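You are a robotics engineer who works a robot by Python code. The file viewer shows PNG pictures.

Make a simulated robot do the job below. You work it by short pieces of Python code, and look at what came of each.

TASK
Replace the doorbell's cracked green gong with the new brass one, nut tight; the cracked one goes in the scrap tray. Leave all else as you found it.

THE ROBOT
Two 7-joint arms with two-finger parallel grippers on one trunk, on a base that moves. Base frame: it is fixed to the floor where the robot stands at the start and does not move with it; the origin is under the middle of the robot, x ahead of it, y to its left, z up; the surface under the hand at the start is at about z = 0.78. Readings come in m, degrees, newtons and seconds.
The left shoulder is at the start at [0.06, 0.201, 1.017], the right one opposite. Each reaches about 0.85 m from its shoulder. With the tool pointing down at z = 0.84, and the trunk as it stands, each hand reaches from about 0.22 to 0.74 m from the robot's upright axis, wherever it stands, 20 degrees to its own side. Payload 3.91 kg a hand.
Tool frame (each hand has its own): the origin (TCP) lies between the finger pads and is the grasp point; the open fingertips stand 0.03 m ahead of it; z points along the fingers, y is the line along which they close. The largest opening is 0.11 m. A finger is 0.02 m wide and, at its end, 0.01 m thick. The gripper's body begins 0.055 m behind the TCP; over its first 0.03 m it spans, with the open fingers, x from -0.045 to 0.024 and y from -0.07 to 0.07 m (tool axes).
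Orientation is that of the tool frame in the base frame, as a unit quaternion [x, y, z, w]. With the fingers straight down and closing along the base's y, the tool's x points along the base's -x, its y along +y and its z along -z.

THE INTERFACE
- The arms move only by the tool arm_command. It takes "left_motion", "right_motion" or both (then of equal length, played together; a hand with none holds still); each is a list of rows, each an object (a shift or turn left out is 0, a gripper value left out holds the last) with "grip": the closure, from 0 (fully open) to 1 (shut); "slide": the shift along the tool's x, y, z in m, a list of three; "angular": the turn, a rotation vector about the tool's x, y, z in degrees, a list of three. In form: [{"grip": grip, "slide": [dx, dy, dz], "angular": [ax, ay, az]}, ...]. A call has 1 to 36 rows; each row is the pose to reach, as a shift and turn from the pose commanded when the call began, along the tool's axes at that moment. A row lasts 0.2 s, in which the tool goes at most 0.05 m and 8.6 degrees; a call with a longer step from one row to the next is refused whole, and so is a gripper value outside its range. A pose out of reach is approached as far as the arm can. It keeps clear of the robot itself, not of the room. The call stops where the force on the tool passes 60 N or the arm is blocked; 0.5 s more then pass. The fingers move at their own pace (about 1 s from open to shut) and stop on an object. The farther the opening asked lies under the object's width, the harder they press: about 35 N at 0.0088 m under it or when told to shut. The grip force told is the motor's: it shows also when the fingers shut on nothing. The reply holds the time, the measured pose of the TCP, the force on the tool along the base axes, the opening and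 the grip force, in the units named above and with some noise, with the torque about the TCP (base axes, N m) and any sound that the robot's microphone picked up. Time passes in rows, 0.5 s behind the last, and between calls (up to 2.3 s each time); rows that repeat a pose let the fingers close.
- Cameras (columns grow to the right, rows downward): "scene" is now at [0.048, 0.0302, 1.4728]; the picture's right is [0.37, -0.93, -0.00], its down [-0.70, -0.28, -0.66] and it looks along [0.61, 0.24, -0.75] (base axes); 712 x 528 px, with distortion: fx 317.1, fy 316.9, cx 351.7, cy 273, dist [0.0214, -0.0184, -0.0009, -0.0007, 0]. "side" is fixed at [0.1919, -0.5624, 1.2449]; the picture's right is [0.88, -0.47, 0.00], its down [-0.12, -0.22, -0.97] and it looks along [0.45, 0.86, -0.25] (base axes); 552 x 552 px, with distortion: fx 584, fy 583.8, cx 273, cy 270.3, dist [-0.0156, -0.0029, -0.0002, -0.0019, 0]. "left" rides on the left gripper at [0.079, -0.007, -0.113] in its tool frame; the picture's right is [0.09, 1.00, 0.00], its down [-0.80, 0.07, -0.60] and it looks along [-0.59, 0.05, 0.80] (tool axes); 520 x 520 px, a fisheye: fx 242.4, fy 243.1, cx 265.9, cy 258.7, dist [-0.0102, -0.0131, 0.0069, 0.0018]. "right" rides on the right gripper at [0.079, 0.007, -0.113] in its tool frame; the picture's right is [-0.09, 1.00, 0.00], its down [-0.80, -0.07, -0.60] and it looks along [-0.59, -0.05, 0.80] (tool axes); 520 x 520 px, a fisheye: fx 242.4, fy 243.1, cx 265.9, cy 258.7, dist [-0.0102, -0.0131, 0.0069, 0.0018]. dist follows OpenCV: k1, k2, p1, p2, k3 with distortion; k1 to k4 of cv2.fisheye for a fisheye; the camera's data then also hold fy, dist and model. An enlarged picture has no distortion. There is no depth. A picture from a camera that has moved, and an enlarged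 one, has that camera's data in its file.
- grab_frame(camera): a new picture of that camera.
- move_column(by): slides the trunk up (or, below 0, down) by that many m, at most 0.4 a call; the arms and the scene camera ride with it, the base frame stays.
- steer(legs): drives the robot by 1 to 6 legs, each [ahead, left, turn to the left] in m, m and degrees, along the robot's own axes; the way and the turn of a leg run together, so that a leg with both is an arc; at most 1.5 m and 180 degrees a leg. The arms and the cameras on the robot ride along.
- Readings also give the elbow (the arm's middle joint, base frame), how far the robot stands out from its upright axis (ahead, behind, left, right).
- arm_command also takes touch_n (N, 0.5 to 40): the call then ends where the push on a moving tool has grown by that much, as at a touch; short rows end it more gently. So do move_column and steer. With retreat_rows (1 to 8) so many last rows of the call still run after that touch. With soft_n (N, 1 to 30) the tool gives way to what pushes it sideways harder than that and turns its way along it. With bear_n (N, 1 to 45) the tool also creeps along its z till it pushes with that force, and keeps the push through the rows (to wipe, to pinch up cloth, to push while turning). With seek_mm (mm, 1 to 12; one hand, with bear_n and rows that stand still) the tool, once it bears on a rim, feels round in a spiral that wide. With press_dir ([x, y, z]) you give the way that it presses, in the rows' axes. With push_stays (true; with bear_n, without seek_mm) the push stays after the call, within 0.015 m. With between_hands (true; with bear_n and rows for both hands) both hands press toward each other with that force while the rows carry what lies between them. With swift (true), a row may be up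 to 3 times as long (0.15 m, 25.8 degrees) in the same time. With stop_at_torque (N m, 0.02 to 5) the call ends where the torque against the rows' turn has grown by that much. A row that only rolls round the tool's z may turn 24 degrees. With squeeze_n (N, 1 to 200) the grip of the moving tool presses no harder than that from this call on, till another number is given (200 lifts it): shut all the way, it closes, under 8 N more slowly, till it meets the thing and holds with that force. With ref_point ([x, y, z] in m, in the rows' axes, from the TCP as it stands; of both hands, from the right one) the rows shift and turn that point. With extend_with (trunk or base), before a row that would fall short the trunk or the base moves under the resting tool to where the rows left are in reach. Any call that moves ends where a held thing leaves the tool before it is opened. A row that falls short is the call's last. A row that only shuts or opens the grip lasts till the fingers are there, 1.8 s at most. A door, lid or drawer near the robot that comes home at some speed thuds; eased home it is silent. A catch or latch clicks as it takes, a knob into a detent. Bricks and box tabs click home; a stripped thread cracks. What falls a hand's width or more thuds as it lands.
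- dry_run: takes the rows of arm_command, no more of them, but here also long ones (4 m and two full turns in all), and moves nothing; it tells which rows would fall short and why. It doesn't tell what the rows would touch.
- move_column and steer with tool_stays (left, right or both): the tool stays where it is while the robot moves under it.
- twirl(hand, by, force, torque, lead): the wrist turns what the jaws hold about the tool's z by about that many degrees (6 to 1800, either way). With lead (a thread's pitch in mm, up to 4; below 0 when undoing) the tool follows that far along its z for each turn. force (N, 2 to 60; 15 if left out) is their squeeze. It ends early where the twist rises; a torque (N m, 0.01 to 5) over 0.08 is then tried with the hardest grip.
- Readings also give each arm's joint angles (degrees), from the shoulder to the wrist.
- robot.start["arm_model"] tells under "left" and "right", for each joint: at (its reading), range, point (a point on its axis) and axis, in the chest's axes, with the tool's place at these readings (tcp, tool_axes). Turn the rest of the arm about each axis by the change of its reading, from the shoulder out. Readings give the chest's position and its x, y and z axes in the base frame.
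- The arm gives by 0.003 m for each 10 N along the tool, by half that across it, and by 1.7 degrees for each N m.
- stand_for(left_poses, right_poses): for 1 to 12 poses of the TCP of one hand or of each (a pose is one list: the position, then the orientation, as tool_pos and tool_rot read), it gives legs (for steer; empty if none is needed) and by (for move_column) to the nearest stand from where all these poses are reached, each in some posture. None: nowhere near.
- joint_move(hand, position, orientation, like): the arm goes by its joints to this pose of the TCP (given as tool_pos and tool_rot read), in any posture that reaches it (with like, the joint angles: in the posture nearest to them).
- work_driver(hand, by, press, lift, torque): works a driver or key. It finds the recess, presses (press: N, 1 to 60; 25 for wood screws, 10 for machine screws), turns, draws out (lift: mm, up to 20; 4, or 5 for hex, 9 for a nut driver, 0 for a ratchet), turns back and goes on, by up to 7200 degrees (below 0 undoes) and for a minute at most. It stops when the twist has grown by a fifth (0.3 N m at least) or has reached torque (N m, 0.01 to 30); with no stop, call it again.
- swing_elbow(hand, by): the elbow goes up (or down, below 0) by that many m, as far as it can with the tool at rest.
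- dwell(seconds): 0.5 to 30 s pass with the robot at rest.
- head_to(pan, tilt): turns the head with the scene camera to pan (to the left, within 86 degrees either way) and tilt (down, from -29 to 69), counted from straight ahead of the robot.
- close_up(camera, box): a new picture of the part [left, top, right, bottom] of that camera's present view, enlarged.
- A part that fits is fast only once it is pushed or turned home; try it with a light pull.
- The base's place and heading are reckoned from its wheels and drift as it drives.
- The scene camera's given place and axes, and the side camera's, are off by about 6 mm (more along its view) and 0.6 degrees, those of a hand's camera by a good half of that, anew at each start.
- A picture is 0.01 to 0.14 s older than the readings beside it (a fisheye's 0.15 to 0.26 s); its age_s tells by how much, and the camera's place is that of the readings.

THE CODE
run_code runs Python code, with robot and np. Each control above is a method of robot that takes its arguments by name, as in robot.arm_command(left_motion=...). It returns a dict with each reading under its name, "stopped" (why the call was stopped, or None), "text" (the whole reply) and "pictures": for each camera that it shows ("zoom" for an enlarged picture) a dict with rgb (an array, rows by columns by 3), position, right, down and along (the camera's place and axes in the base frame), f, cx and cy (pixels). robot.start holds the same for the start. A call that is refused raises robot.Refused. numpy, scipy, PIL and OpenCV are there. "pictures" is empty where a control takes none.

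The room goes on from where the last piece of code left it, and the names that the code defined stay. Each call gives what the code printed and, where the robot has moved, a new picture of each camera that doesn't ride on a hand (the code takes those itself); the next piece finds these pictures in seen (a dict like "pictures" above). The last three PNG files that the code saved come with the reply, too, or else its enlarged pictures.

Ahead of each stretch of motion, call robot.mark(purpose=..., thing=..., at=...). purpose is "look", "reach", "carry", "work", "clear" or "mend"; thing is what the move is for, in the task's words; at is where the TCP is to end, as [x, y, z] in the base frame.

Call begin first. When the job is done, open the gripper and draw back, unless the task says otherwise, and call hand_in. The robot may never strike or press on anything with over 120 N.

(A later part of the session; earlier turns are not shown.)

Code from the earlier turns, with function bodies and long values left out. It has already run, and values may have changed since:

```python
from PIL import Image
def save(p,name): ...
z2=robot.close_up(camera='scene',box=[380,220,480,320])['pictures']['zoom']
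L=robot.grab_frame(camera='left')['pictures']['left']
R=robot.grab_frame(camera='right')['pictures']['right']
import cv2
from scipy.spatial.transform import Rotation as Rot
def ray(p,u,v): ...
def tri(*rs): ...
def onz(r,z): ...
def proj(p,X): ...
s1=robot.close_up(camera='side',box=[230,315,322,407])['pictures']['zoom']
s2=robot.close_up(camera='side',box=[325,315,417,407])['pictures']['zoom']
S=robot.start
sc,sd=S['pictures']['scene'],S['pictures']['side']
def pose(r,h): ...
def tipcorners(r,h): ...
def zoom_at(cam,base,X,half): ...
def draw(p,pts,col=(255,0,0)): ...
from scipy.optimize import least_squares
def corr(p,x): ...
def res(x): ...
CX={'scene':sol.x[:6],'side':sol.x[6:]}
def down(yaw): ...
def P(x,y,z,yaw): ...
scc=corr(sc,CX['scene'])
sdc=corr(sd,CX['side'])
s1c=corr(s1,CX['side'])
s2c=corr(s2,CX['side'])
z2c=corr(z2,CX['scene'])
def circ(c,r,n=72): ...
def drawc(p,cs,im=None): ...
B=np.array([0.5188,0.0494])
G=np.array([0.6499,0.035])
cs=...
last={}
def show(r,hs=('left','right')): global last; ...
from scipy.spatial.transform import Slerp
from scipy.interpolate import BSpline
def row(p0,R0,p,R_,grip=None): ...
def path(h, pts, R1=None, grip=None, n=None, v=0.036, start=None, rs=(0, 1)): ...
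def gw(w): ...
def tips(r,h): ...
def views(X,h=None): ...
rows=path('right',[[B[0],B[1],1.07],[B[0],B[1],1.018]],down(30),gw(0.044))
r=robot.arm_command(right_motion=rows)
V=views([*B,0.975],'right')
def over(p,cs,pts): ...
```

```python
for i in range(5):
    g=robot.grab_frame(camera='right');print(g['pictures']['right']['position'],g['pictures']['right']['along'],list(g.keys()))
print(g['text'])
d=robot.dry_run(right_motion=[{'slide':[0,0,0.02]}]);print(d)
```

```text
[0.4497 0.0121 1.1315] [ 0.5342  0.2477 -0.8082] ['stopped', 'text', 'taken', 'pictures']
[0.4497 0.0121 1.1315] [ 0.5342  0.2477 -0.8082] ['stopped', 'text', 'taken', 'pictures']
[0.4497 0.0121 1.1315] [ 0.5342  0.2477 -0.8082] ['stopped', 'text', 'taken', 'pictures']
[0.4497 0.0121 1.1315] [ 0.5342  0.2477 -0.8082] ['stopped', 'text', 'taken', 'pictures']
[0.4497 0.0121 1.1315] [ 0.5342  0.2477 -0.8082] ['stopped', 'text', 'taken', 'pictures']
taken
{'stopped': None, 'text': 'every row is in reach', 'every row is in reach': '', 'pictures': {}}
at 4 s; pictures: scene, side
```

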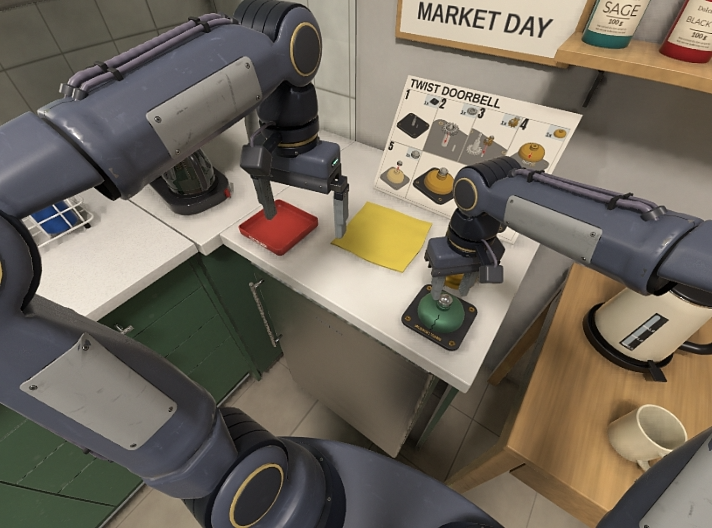

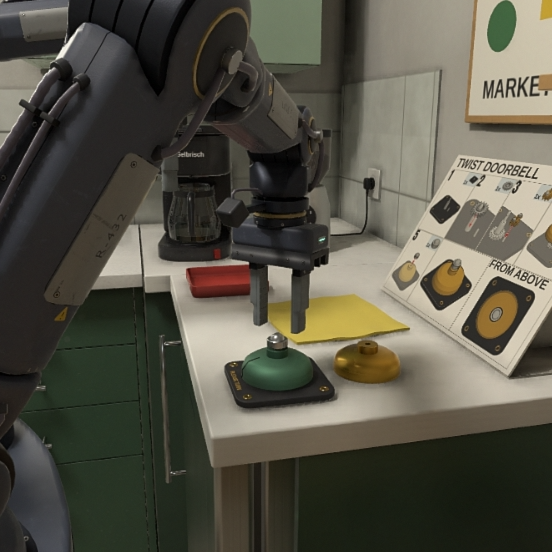

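```python
def camR(p): return Rot.from_matrix(np.array([p['right'],p['down'],p['along']]).T)
TC={}
for h in('left','right'):
    f=robot.grab_frame(camera=h)['pictures'][h]
    TC[h]=Rot.concatenate([pose(S,h)[1].inv()*camR(S['pictures'][h]),pose(last,h)[1].inv()*camR(f)]).mean()
    print(h,TC[h].as_matrix().T)
OFF={'left':np.array([0.079,-0.007,-0.113]),'right':np.array([0.079,0.007,-0.113])}
def cpose(h):
    f=robot.grab_frame(camera=h)['pictures'][h];R_=camR(f)*TC[h].inv()
    return f['position']-R_.apply(OFF[h]),R_
def rpy(R_): return np.round((R_*Rot.from_quat([0,1,0,0]).inv()).as_euler('xyz',degrees=True),2)
for h in('left','right'): p,R_=cpose(h);print(p,rpy(R_))
A1=tri(ray(V[0],170,211),ray(V[1],305,275));A2=tri(ray(V[0],359,251),ray(V[1],458,255));N=tri(ray(V[0],278.5,286),ray(V[1],356.5,270))
print(A1,A2,N,np.linalg.norm(A1[0]-A2[0]))
mid=(A1[0]+A2[0])/2-R_.apply([0.01,0,0]);print('tip mid',mid,'nut-tip',N[0]-mid)
for p,n in zip(V,'abc'): save(p,n+'.png')
```

```text
left [[ 0.0887  0.9961  0.0011]
 [-0.8012  0.072  -0.594 ]
 [-0.5917  0.0518  0.8045]]
right [[-0.0887  0.9961 -0.0003]
 [-0.8008 -0.0715 -0.5947]
 [-0.5924 -0.0525  0.804 ]]
[0.4461 0.2919 1.1723] [-0.02  0.12 -0.19]
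[0.5209 0.0451 1.0179] [-0.17  0.43 30.23]
(array([0.5006, 0.0648, 0.9864]), [0.0006406797167529434, 0.0006406797167527608]) (array([0.5227, 0.022 , 0.9886]), [0.00015940428158519942, 0.00015940428158540425]) (array([0.5189, 0.0494, 0.9721]), [8.448104812820608e-05, 8.448104812820426e-05]) 0.04824668801685787
tip mid [0.5203 0.0485 0.9874] nut-tip [-0.0014  0.0009 -0.0153]
at 4 s; pictures: a.png, b.png, c.png
```

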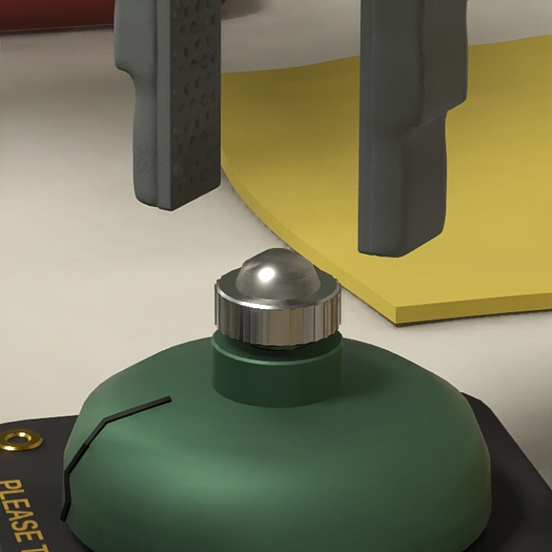

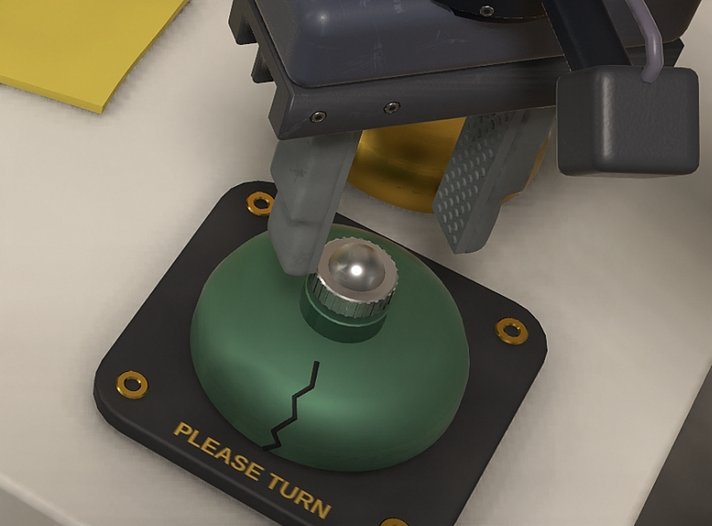

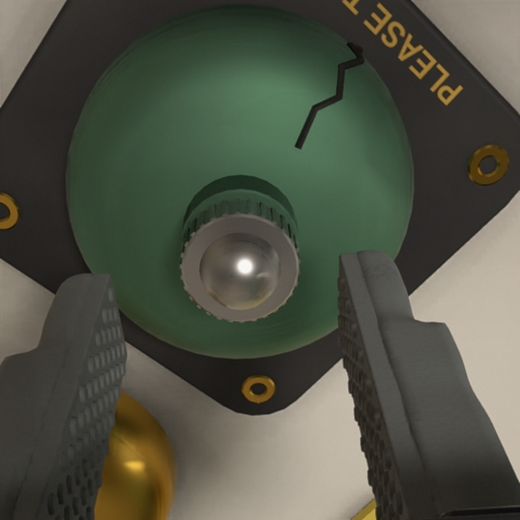

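```python
EP,ET,EB=np.array([0.4841,0.1078,0.9215]),np.array([0.4602,0.0153,0.9214]),np.array([0.5529,-0.0088,0.9214]);EL=EP+EB-ET
def fitcam(p,pairs):
    def f(x):
        q=corr(p,x);return np.r_[np.concatenate([(proj(q,X)[0]-uv)/1.0 for X,uv in pairs]),x[:3]/0.005,x[3:]/np.radians(0.4)]
    s=least_squares(f,np.zeros(6));return corr(p,s.x),s
q,s=fitcam(V[2],[(EP,(488,164)),(EL,(258,389)),(ET,(2,211)),(N[0],(240,267.5))]);print(s.x,s.fun)
a1,a2=onz(ray(q,339,253),0.9878),onz(ray(q,111,274),0.9878);print(a1,a2,np.linalg.norm(a1-a2),(a1+a2)/2-R_.apply([0.01,0,0]))
```

```text
[-0.0386  0.0202  0.0285  0.13    0.0747 -0.5014] [-111.6119   -2.2221   49.3373   16.3825   77.7294  -97.0689  -12.3548
   83.7765   -7.7283    4.0484    5.7006   18.6148   10.7044  -71.8225]
[0.4856 0.0781 0.9878] [0.4841 0.0209 0.9878] 0.05716935025760682 [0.4935 0.0545 0.9877]
at 4 s; pictures: none, as the robot has not moved
```

```python
q,s=fitcam(V[2],[(EP,(488,164)),(EL,(258,389)),(EB,(2,211)),(N[0],(240,267.5))]);print(s.x,s.fun)
a1,a2=onz(ray(q,339,253),0.9878),onz(ray(q,111,274),0.9878);print(a1,a2,np.linalg.norm(a1-a2),(a1+a2)/2-R_.apply([0.01,0,0]))
print(R_.inv().apply(s.x[:3]),R_.inv().apply(s.x[3:]))
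```

```text
[ 0.0046  0.0059 -0.0074 -0.003   0.0093 -0.0035] [-0.2015  0.3086  0.4536 -0.8522 -0.2594 -0.3894  0.0935  0.6384  0.9163
  1.1816 -1.4738 -0.4233  1.3358 -0.4999]
[0.501  0.0624 0.9878] [0.5243 0.0232 0.9878] 0.045533639006636845 [0.5213 0.0479 0.9877]
[-0.007   0.0028  0.0073] [-0.0022  0.0096  0.0034]
at 4 s; pictures: none, as the robot has not moved
```

```python
NR=np.array([0.5186,0.0467,0.9931])
robot.mark(purpose='reach',thing='doorbell nut',at=list(NR))
rows=path('right',[[NR[0],NR[1],1.008],NR],down(30),gw(0.038),n=4,start=cpose('right'))
rows.append(dict(rows[-1],grip=1.0))
r=robot.arm_command(right_motion=rows,squeeze_n=30);show(r,['right'])
p,R_=cpose('right');print(p,rpy(R_))
V=views([*B,0.965],'right')
ey=[((*e,),0.0055) for e in(EP,ET,EB,EL)]
for p,n in zip(V,'abc'): Image.fromarray(drawc(p,[cs[0],cs[4]]+ey if n!='c' else [])).save(n+'.png')
```

```text
t 6.4 stopped: None
right [0.5166 0.0483 0.9937] rpy [ 0.21 -0.53 29.8 ] F [-0.8, -0.9, 1.0] T [0.01, -0.05, -0.01] w 0.0246 g 27.2 q [-22.1, 36.5, 16.2, 87.6, -27.2, 71.1, 18.3]
right joints allow a turn about the tool's z of : [220.0, -210.0]
[0.5178 0.0465 0.9937] [ 0.04 -0.47 29.66]
at 6 s; pictures: scene, side, a.png, b.png, c.png
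```

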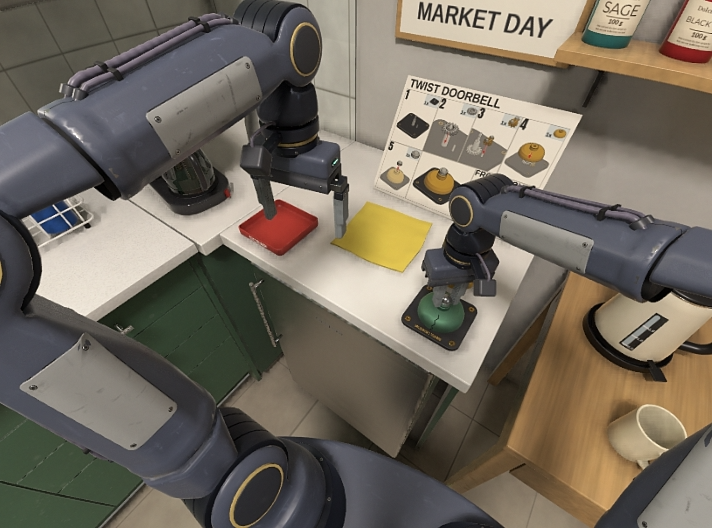

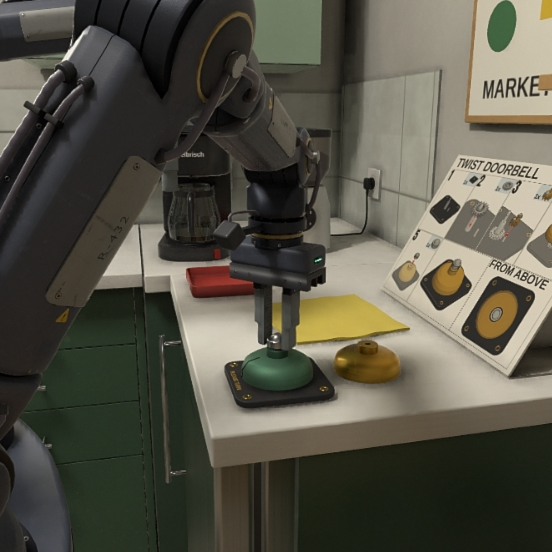

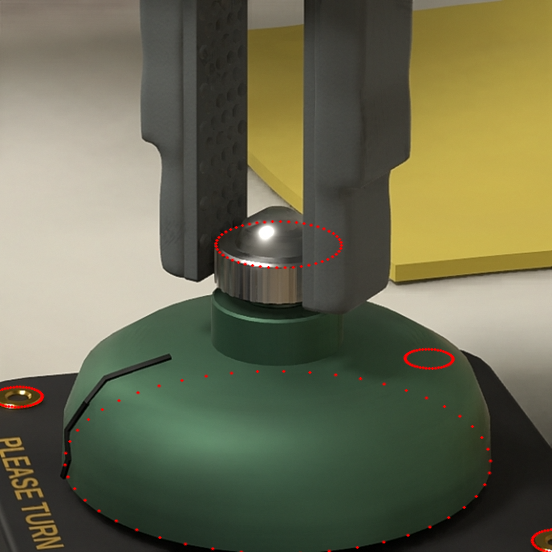

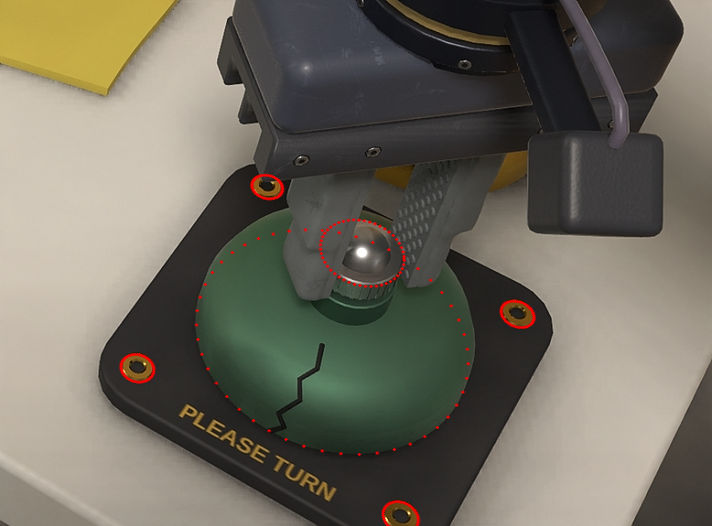

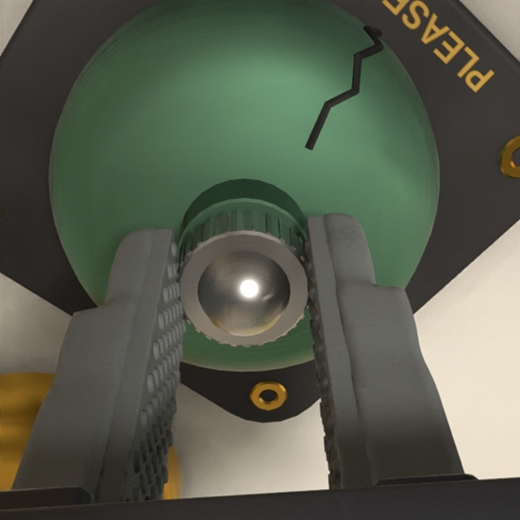

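```python
Vgrip=V
robot.mark(purpose='work',thing='doorbell nut',at=list(NR))
p0,R0=cpose('right')
R1=Rot.from_euler('y',0.3,degrees=True)*R0*Rot.from_euler('z',-24,degrees=True)
rows=path('right',[p0+[0.0003,0,0.0001]],R1,n=4,start=(p0,R0))
r=robot.arm_command(right_motion=rows,stop_at_torque=0.8);show(r,['right'])
p,R_=cpose('right');print(p,rpy(R_))
V=views([*B,0.965],'right')
for p,n in zip(V,'abc'): Image.fromarray(drawc(p,[cs[0],cs[4]]+ey if n!='c' else [])).save(n+'.png')
```

```text
t 7.5 stopped: None
right [0.517  0.0479 0.9937] rpy [ 0.2  -0.36 53.59] F [1.1, -3.5, 2.0] T [0.01, -0.01, 0.01] w 0.0245 g 27.0 q [-18.9, 37.3, 20.9, 87.3, -29.7, 72.4, -3.7]
right joints allow a turn about the tool's z of : [240.0, -190.0]
[0.5188 0.0466 0.9955] [ 0.18 -0.3  53.68]
at 7 s; pictures: scene, side, a.png, b.png, c.png
```

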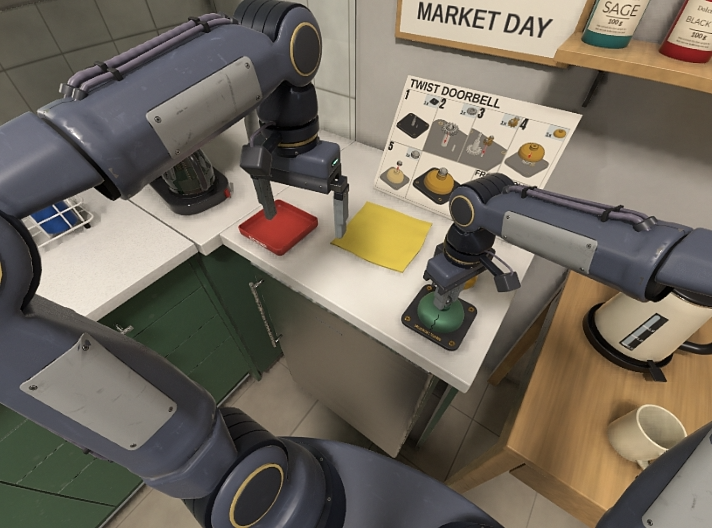

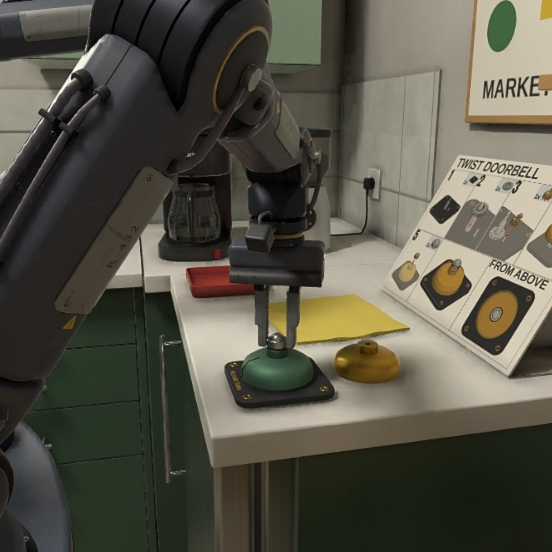

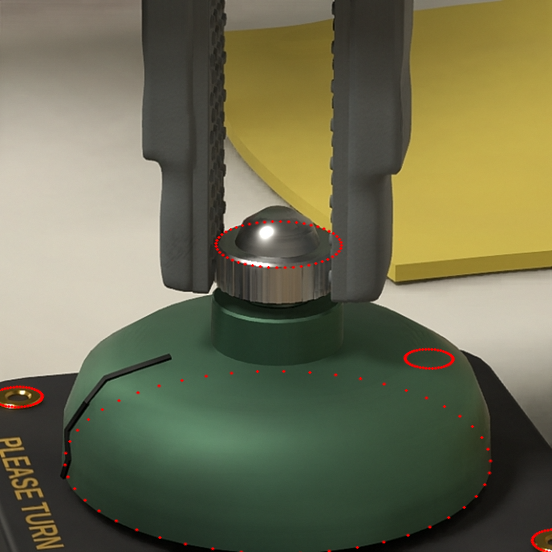

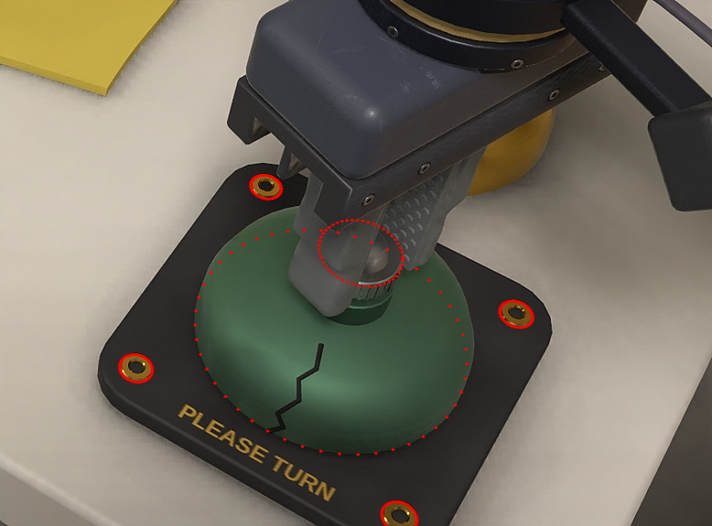

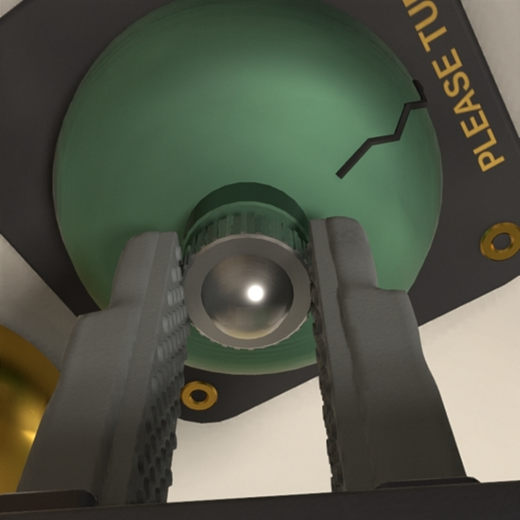

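```python
robot.mark(purpose='work',thing='doorbell nut',at=[NR[0],NR[1],0.999])
r=robot.twirl(hand='right',by=-360,force=15,lead=-1.25);show(r,['right'])
p,R_=cpose('right');print(p,rpy(R_))
V=views([*B,0.965],'right')
for p,n in zip(V,'abc'): Image.fromarray(drawc(p,[cs[0],cs[4]]+ey if n!='c' else [])).save(n+'.png')
```

```text
t 27.2 stopped: None
right [0.5185 0.0502 0.9963] rpy [ 0.46 -0.62 54.1 ] F [-0.1, 0.8, 0.3] T [0.02, 0.01, 0.02] w 0.0389 g 0.0 q [-24.3, 36.5, 12.6, 86.8, -24.6, 71.0, -8.0]
left_mean force : [-0.26, 0.25, 0.02]
right_mean force : [-0.26, -0.26, -0.48]
fingers rolled : -360.0
strokes : 4
[0.519  0.0488 0.9963] [ 0.42 -0.45 54.02]
at 27 s; pictures: scene, side, a.png, b.png, c.png
```

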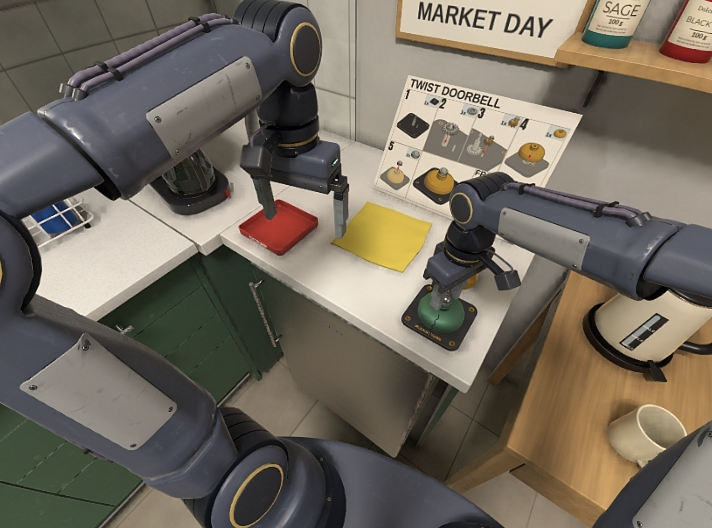

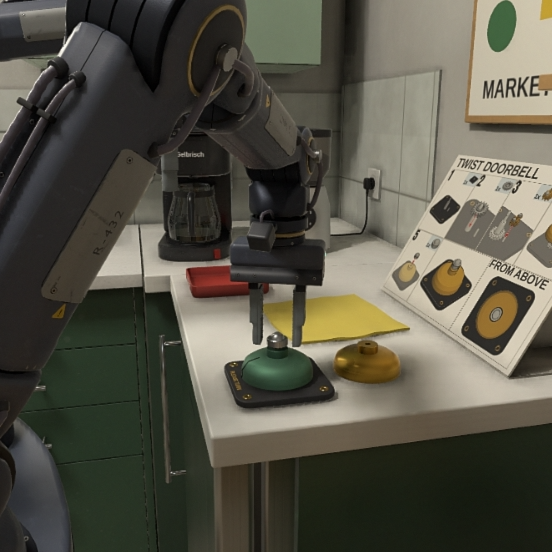

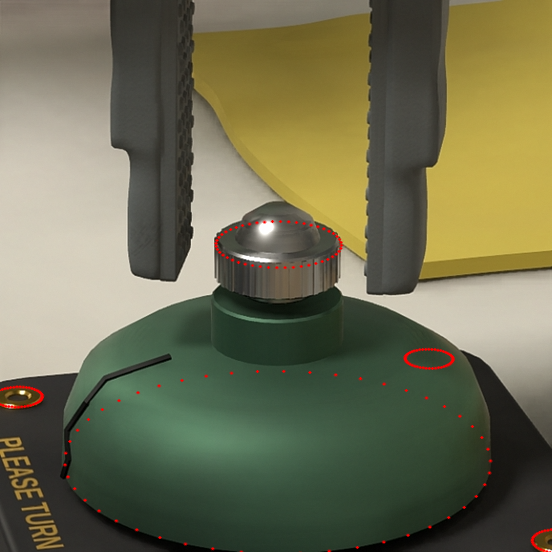

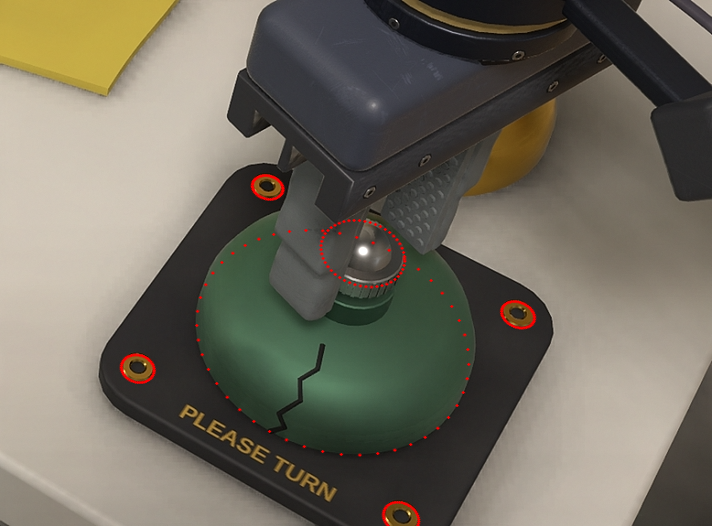

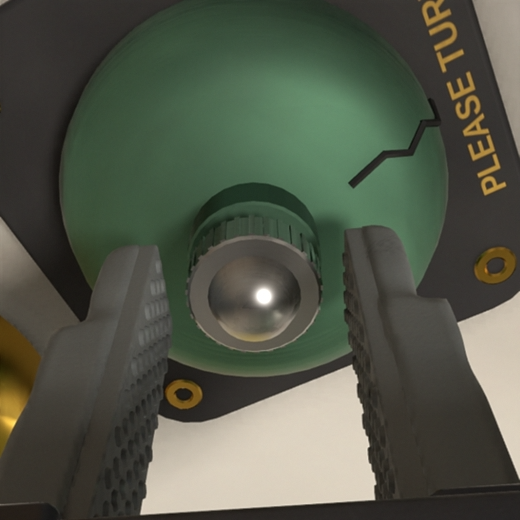

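```python
robot.mark(purpose='work',thing='doorbell nut',at=[NR[0],NR[1],1.0])
r=robot.twirl(hand='right',by=-1800,force=15,lead=-1.0);show(r,['right'])
p,R_=cpose('right');print(p,rpy(R_))
V=views([*B,0.965],'right')
for p,n in zip(V,'abc'): Image.fromarray(drawc(p,[cs[0],cs[4]]+ey if n!='c' else [])).save(n+'.png')
```

```text
t 69.4 stopped: it has come off its thread and is still held
right [0.5178 0.0487 1.0034] rpy [  -0.66    0.21 -145.2 ] F [-0.5, -0.1, -1.0] T [-0.03, -0.02, 0.01] w 0.0245 g 12.7 q [-7.6, 41.1, 39.7, 86.2, -39.8, 78.9, -157.8]
fingers rolled : -1060.0
strokes : 7
[0.5175 0.0475 1.0035] [  -0.63    0.42 -145.16]
at 69 s; pictures: scene, side, a.png, b.png, c.png
```

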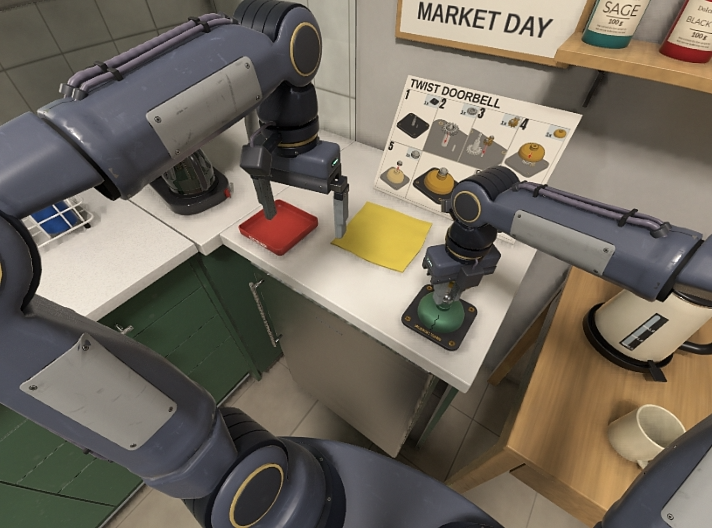

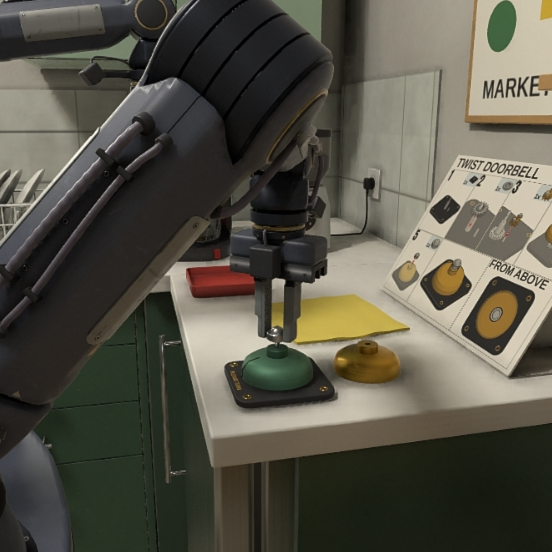

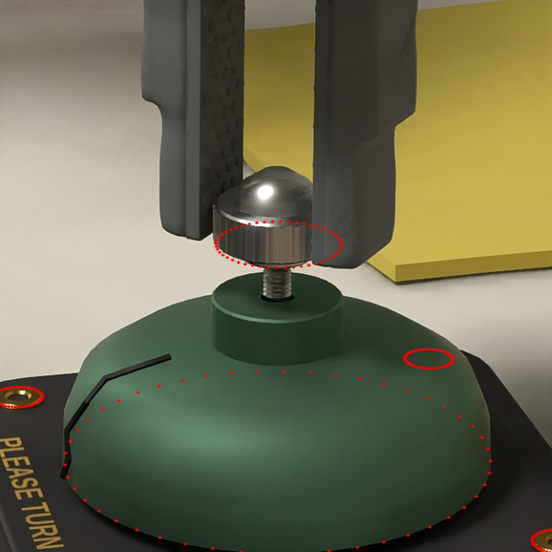

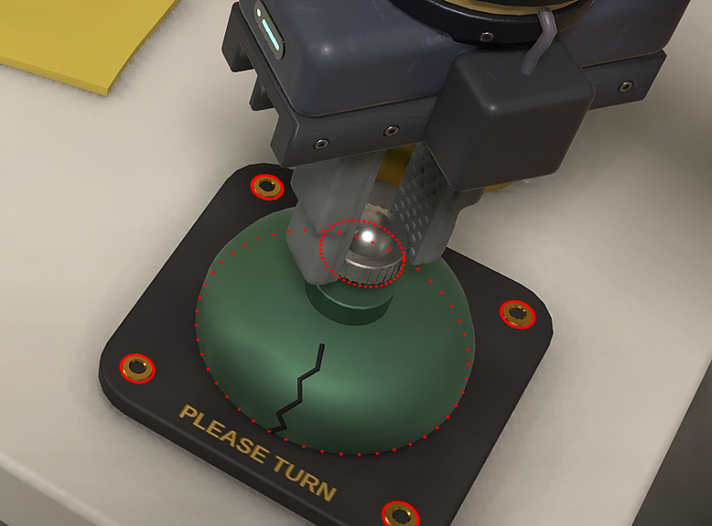

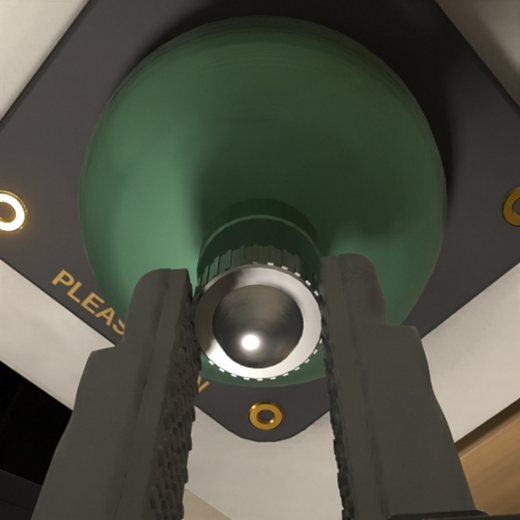

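```python
Voff=V
def bpose(h):
    a,Ra=cpose(h);b,Rb=pose(last,h)
    return (a+b)/2,Rot.concatenate([Ra,Rb]).mean()
off_p,off_R=bpose('right');print(off_p,rpy(off_R))
PARK=np.array([0.52,-0.18,1.09])
rr=path('right',[off_p+[0,0,0.03],off_p+[0,0,0.075],PARK],n=12,start=(off_p,off_R))
ll=path('left',[[B[0],B[1],1.12],[B[0],B[1]-0.001,1.004]],down(30),gw(0.046),n=12,start=bpose('left'))
rr=rr+[rr[-1]]*4; ll=[{'grip':gw(0.046),'slide':[0,0,0]}]*4+ll
print(robot.dry_run(right_motion=rr,left_motion=ll)['text'])
pl,Rl=bpose('left')
for a_,b_ in zip(rr,ll):
    A_=off_p+off_R.apply(a_['slide']);B_=pl+Rl.apply(b_['slide']);print(A_,B_,np.linalg.norm((A_-B_)[:2]).round(3))
```

```text
[0.5177 0.0481 1.0035] [  -0.65    0.31 -145.18]
every row is in reach
[0.5177 0.0481 1.0091] [0.4457 0.2916 1.1734] 0.254
[0.5177 0.0481 1.0247] [0.4457 0.2916 1.1734] 0.254
[0.5177 0.0481 1.0482] [0.4457 0.2916 1.1734] 0.254
[0.5178 0.0308 1.0675] [0.4457 0.2916 1.1734] 0.271
[ 0.5182 -0.0019  1.0746] [0.4475 0.2856 1.172 ] 0.296
[ 0.5185 -0.0371  1.0794] [0.4525 0.2689 1.1681] 0.313
[ 0.5189 -0.0724  1.0829] [0.4601 0.2439 1.1616] 0.322
[ 0.5192 -0.1058  1.0855] [0.4694 0.2129 1.1523] 0.323
[ 0.5195 -0.1353  1.0875] [0.4799 0.1782 1.1399] 0.316
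[ 0.5198 -0.1588  1.0889] [0.4906 0.1426 1.1239] 0.303
[ 0.5199 -0.1744  1.0897] [0.5008 0.1089 1.1038] 0.284
[ 0.52 -0.18  1.09] [0.5093 0.0806 1.0796] 0.261
[ 0.52 -0.18  1.09] [0.5151 0.061  1.0529] 0.241
[ 0.52 -0.18  1.09] [0.518  0.0514 1.028 ] 0.231
[ 0.52 -0.18  1.09] [0.5187 0.0486 1.0104] 0.229
[ 0.52 -0.18  1.09] [0.5188 0.0484 1.004 ] 0.228
at 69 s; pictures: scene, side
```

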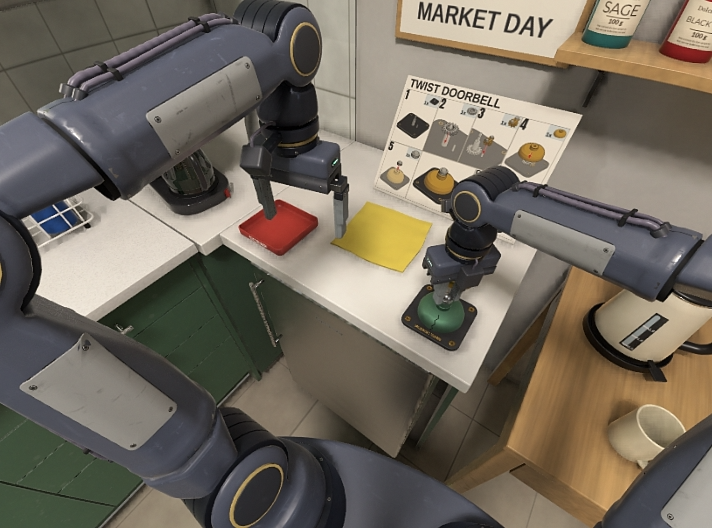

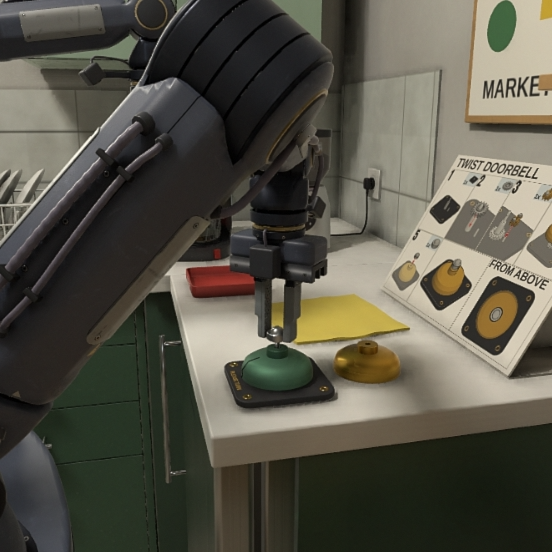

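```python
rr=path('right',[off_p+[0,0,0.03],off_p+[0,0,0.075],PARK],Rot.from_euler('z',-42,degrees=True)*off_R,n=13,start=(off_p,off_R),rs=(0.12,1))
rr=rr+[rr[-1]]*3
print(robot.dry_run(right_motion=rr,left_motion=ll)['text'])
robot.mark(purpose='reach',thing='cracked green gong',at=[B[0],B[1],0.982])
r=robot.arm_command(right_motion=rr,left_motion=ll);show(r)
p,R_=cpose('left');print(p,rpy(R_))
V=views([*B,0.965],'left')
for p,n in zip(V,'abc'): Image.fromarray(over(p,[cs[2]],tips(r,'left'))).save(n+'.png')
```

```text
every row is in reach
t 73.8 stopped: None
left [0.5149 0.0477 1.0026] rpy [ 0.    0.   30.13] F [-0.7, 1.1, 0.1] T [-0.01, 0.0, -0.01] w 0.0456 g 0.0 q [-30.1, 35.4, 5.4, 86.6, -20.7, 71.1, 74.1]
right [ 0.521  -0.1795  1.0886] rpy [ -0.81   0.18 172.77] F [0.3, 0.5, -0.6] T [-0.03, -0.02, 0.0] w 0.0244 g 27.0 q [14.6, 17.0, 31.9, 85.3, -27.5, 86.1, -153.2]
left joints allow a turn about the tool's z of : [270.0, -160.0]
right joints allow a turn about the tool's z of : [340.0, -20.0]
[0.5152 0.048  1.0037] [ 0.04 -0.16 29.91]
at 74 s; pictures: scene, side, a.png, b.png, c.png
```

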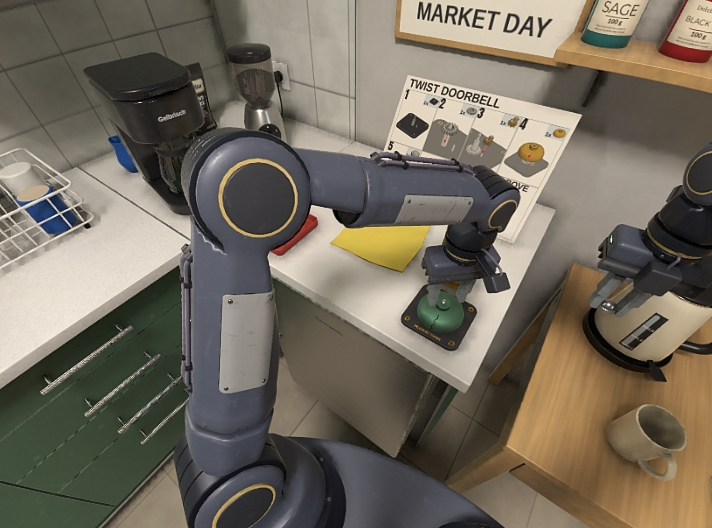

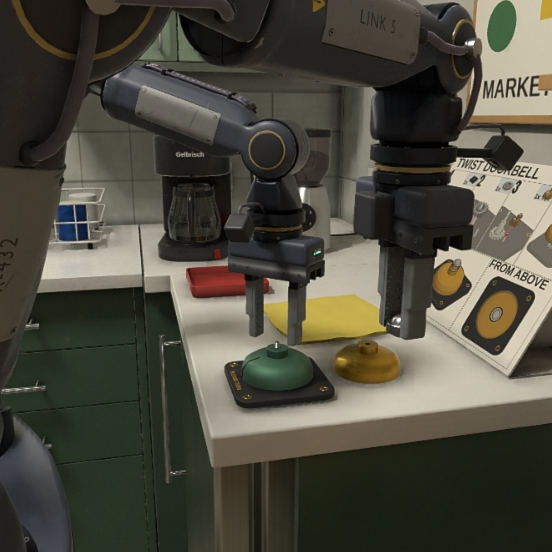

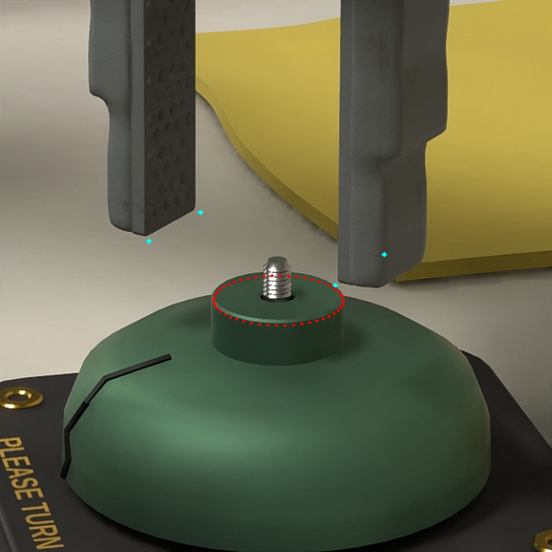

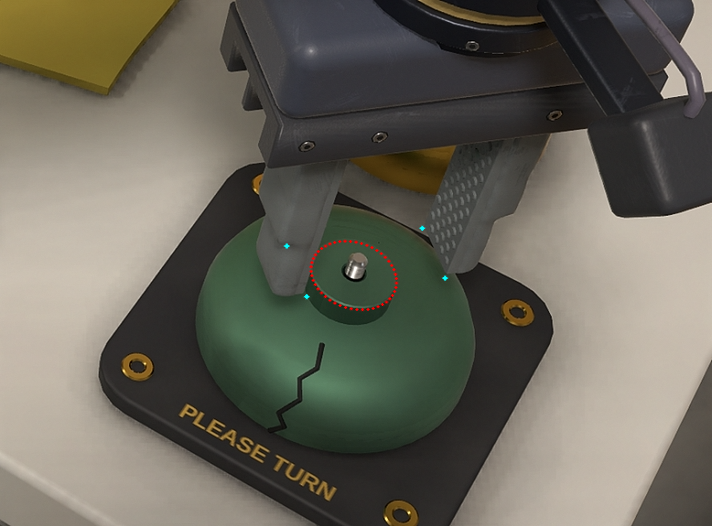

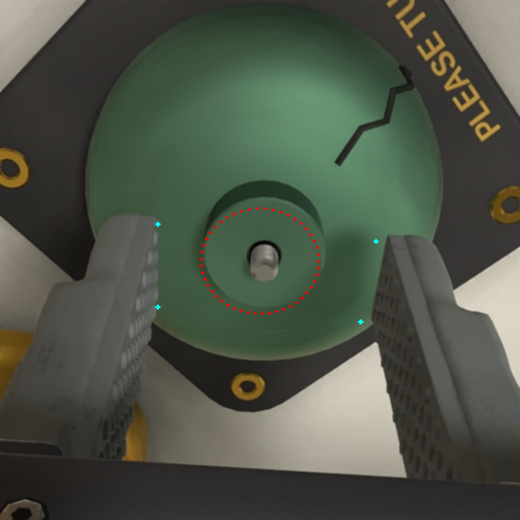

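```python
R_=bpose('left')[1]
A1=tri(ray(V[0],144,236),ray(V[1],303,291));A2=tri(ray(V[0],339,279),ray(V[1],450,272))
mid=(A1[0]+A2[0])/2-R_.apply([0.01,0,0]);print(A1,A2,'tip mid',mid)
ST=tri(ray(V[0],277,260),ray(V[1],358.5,259));HO=tri(ray(V[0],277.5,297),ray(V[1],354.5,273));print('stud top',ST,'hole',HO)
q,s=fitcam(V[2],[(EP,(510,206)),(EL,(247,387)),(EB,(9,167)),(HO[0],(264,254))]);print(s.x,s.fun)
a1,a2=onz(ray(q,157,217),mid[2]),onz(ray(q,387,236),mid[2]);print(a1,a2,np.linalg.norm(a1-a2),(a1+a2)/2-R_.apply([0.01,0,0]))
print(tri(ray(q,387,236),ray(V[0],144,236)),tri(ray(q,157,217),ray(V[0],339,279)))
print(bpose('left')[0])
```

```text
(array([0.4949, 0.0639, 0.9735]), [0.0005976692187163187, 0.0005976692187164249]) (array([0.5185, 0.022 , 0.9744]), [0.00045934036098521126, 0.0004593403609852865]) tip mid [0.5154 0.048  0.974 ]
stud top (array([0.5185, 0.0495, 0.9684]), [4.090244839086743e-05, 4.090244839095145e-05]) hole (array([0.5187, 0.0492, 0.9603]), [0.00016365664413040782, 0.00016365664413020342])
[ 0.0041  0.0005 -0.0016  0.0027  0.0034  0.0035] [ 0.6477 -0.0211 -0.5168 -0.5007  0.3418  0.54   -0.4855 -0.0752  0.8234
  0.1065 -0.3215  0.386   0.4917  0.5006]
[0.5186 0.0228 0.974 ] [0.4951 0.0634 0.974 ] 0.04685495605403429 [0.5155 0.0481 0.974 ]
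(array([0.495 , 0.0639, 0.9732]), [0.0004578414076905619, 0.0004578414076903138]) (array([0.5186, 0.0229, 0.9738]), [4.751741004216205e-05, 4.7517410042120374e-05])
[0.5151 0.0478 1.0032]
at 74 s; pictures: none, as the robot has not moved
```

```python
Vpre=V
p0,R0=bpose('left')
GL=p0+[0.0032,0.0013,-0.0216]
robot.mark(purpose='reach',thing='cracked green gong',at=list(GL))
rows=path('left',[[GL[0],GL[1],0.996],GL],down(30),gw(0.040),n=4,start=(p0,R0))
rows.append(dict(rows[-1],grip=1.0))
r=robot.arm_command(left_motion=rows,squeeze_n=25);show(r,['left'])
gp,gR=bpose('left');print(gp,rpy(gR))
V=views([*B,0.965],'left');Vgreen=V
for p,n in zip(V,'abc'): save(p,n+'.png')
```

```text
t 76.4 stopped: None
left [0.5205 0.0487 0.9827] rpy [-0.05  0.25 30.02] F [-0.3, -0.3, 0.4] T [0.04, 0.02, -0.02] w 0.0268 g 21.4 q [-29.1, 37.1, 4.9, 87.8, -21.0, 68.0, 73.6]
left joints allow a turn about the tool's z of : [270.0, -160.0]
[0.52   0.0488 0.9824] [-0.07  0.26 29.97]
at 76 s; pictures: scene, side, a.png, b.png, c.png
```

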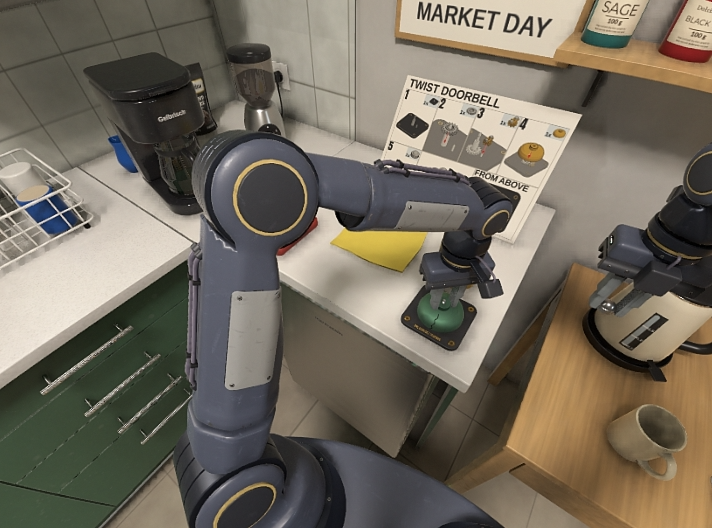

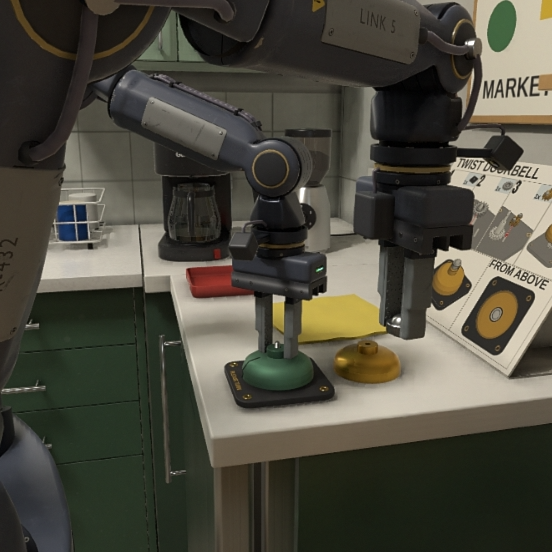

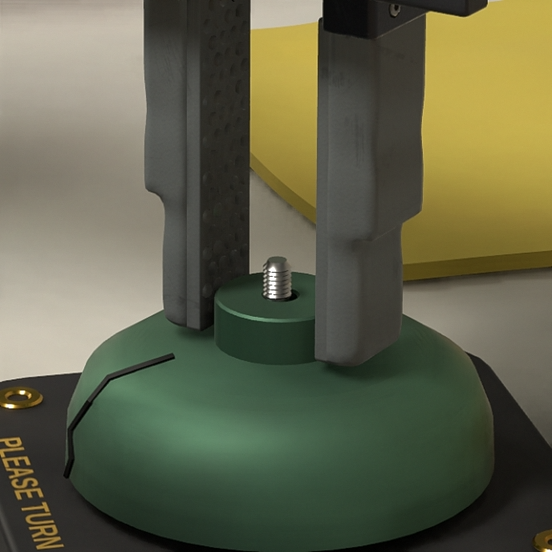

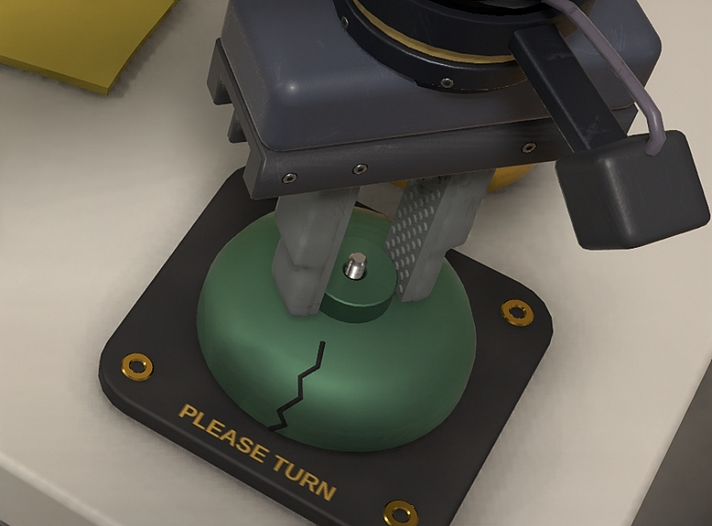

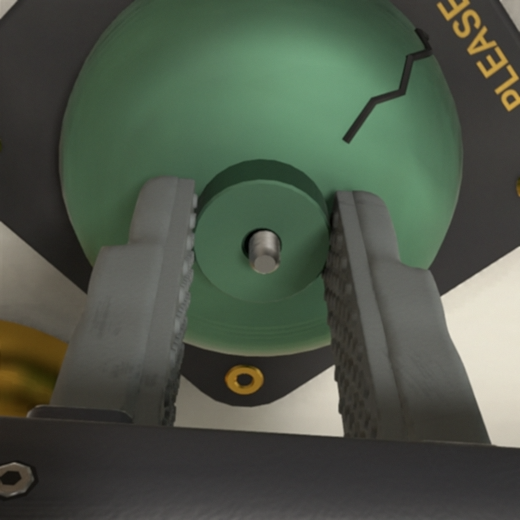

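```python
TR=np.array([0.636,0.490])
robot.mark(purpose='carry',thing='cracked green gong',at=[TR[0],TR[1],0.971])
rows=path('left',[gp+[-0.0003,0,0.035]],n=5,start=(gp,gR))
r=robot.arm_command(left_motion=rows);show(r,['left'])
V=views([*B,0.955],'left');Vlift=V;lp,lR=bpose('left')
Image.fromarray(np.hstack([drawc(V[0],ey)[:526],drawc(V[1],ey)])).save('a.png')
if r['stopped'] is None and r['left_contact_force'][2]>-3.0 and r['left_width']>0.02:
    rows=path('left',[lp+[0,0,0.03],lp+[0,0,0.06],[TR[0],TR[1],1.075],[TR[0],TR[1],1.02],[TR[0],TR[1],0.983]],start=(lp,lR),v=0.042)
    print(len(rows),robot.dry_run(left_motion=rows)['text'])
    r=robot.arm_command(left_motion=rows);show(r,['left'])
    V=views([*TR,0.94],'left');save(V[0],'b.png')
    V=views([*B,0.94]);Vbare=V;Image.fromarray(np.hstack([drawc(V[0],ey)[:526],drawc(V[1],ey)])).save('c.png')
```

```text
t 77.7 stopped: None
left [0.5195 0.049  1.0195] rpy [-0.19  0.17 30.02] F [0.3, 0.2, -1.5] T [-0.01, 0.02, 0.02] w 0.0268 g 20.6 q [-30.3, 35.1, 5.4, 83.9, -20.0, 73.8, 73.0]
left joints allow a turn about the tool's z of : [270.0, -160.0]
21 every row is in reach
t 82.8 stopped: None
left [0.6373 0.4897 0.9838] rpy [ 0.11 -0.03 30.02] F [-0.2, -0.5, -2.1] T [0.0, -0.01, -0.01] w 0.0268 g 21.0 q [16.9, 40.0, -2.7, 52.8, -17.6, 80.8, 13.1]
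left joints allow a turn about the tool's z of : [200.0, -170.0]
at 83 s; pictures: scene, side, a.png, b.png, c.png
```

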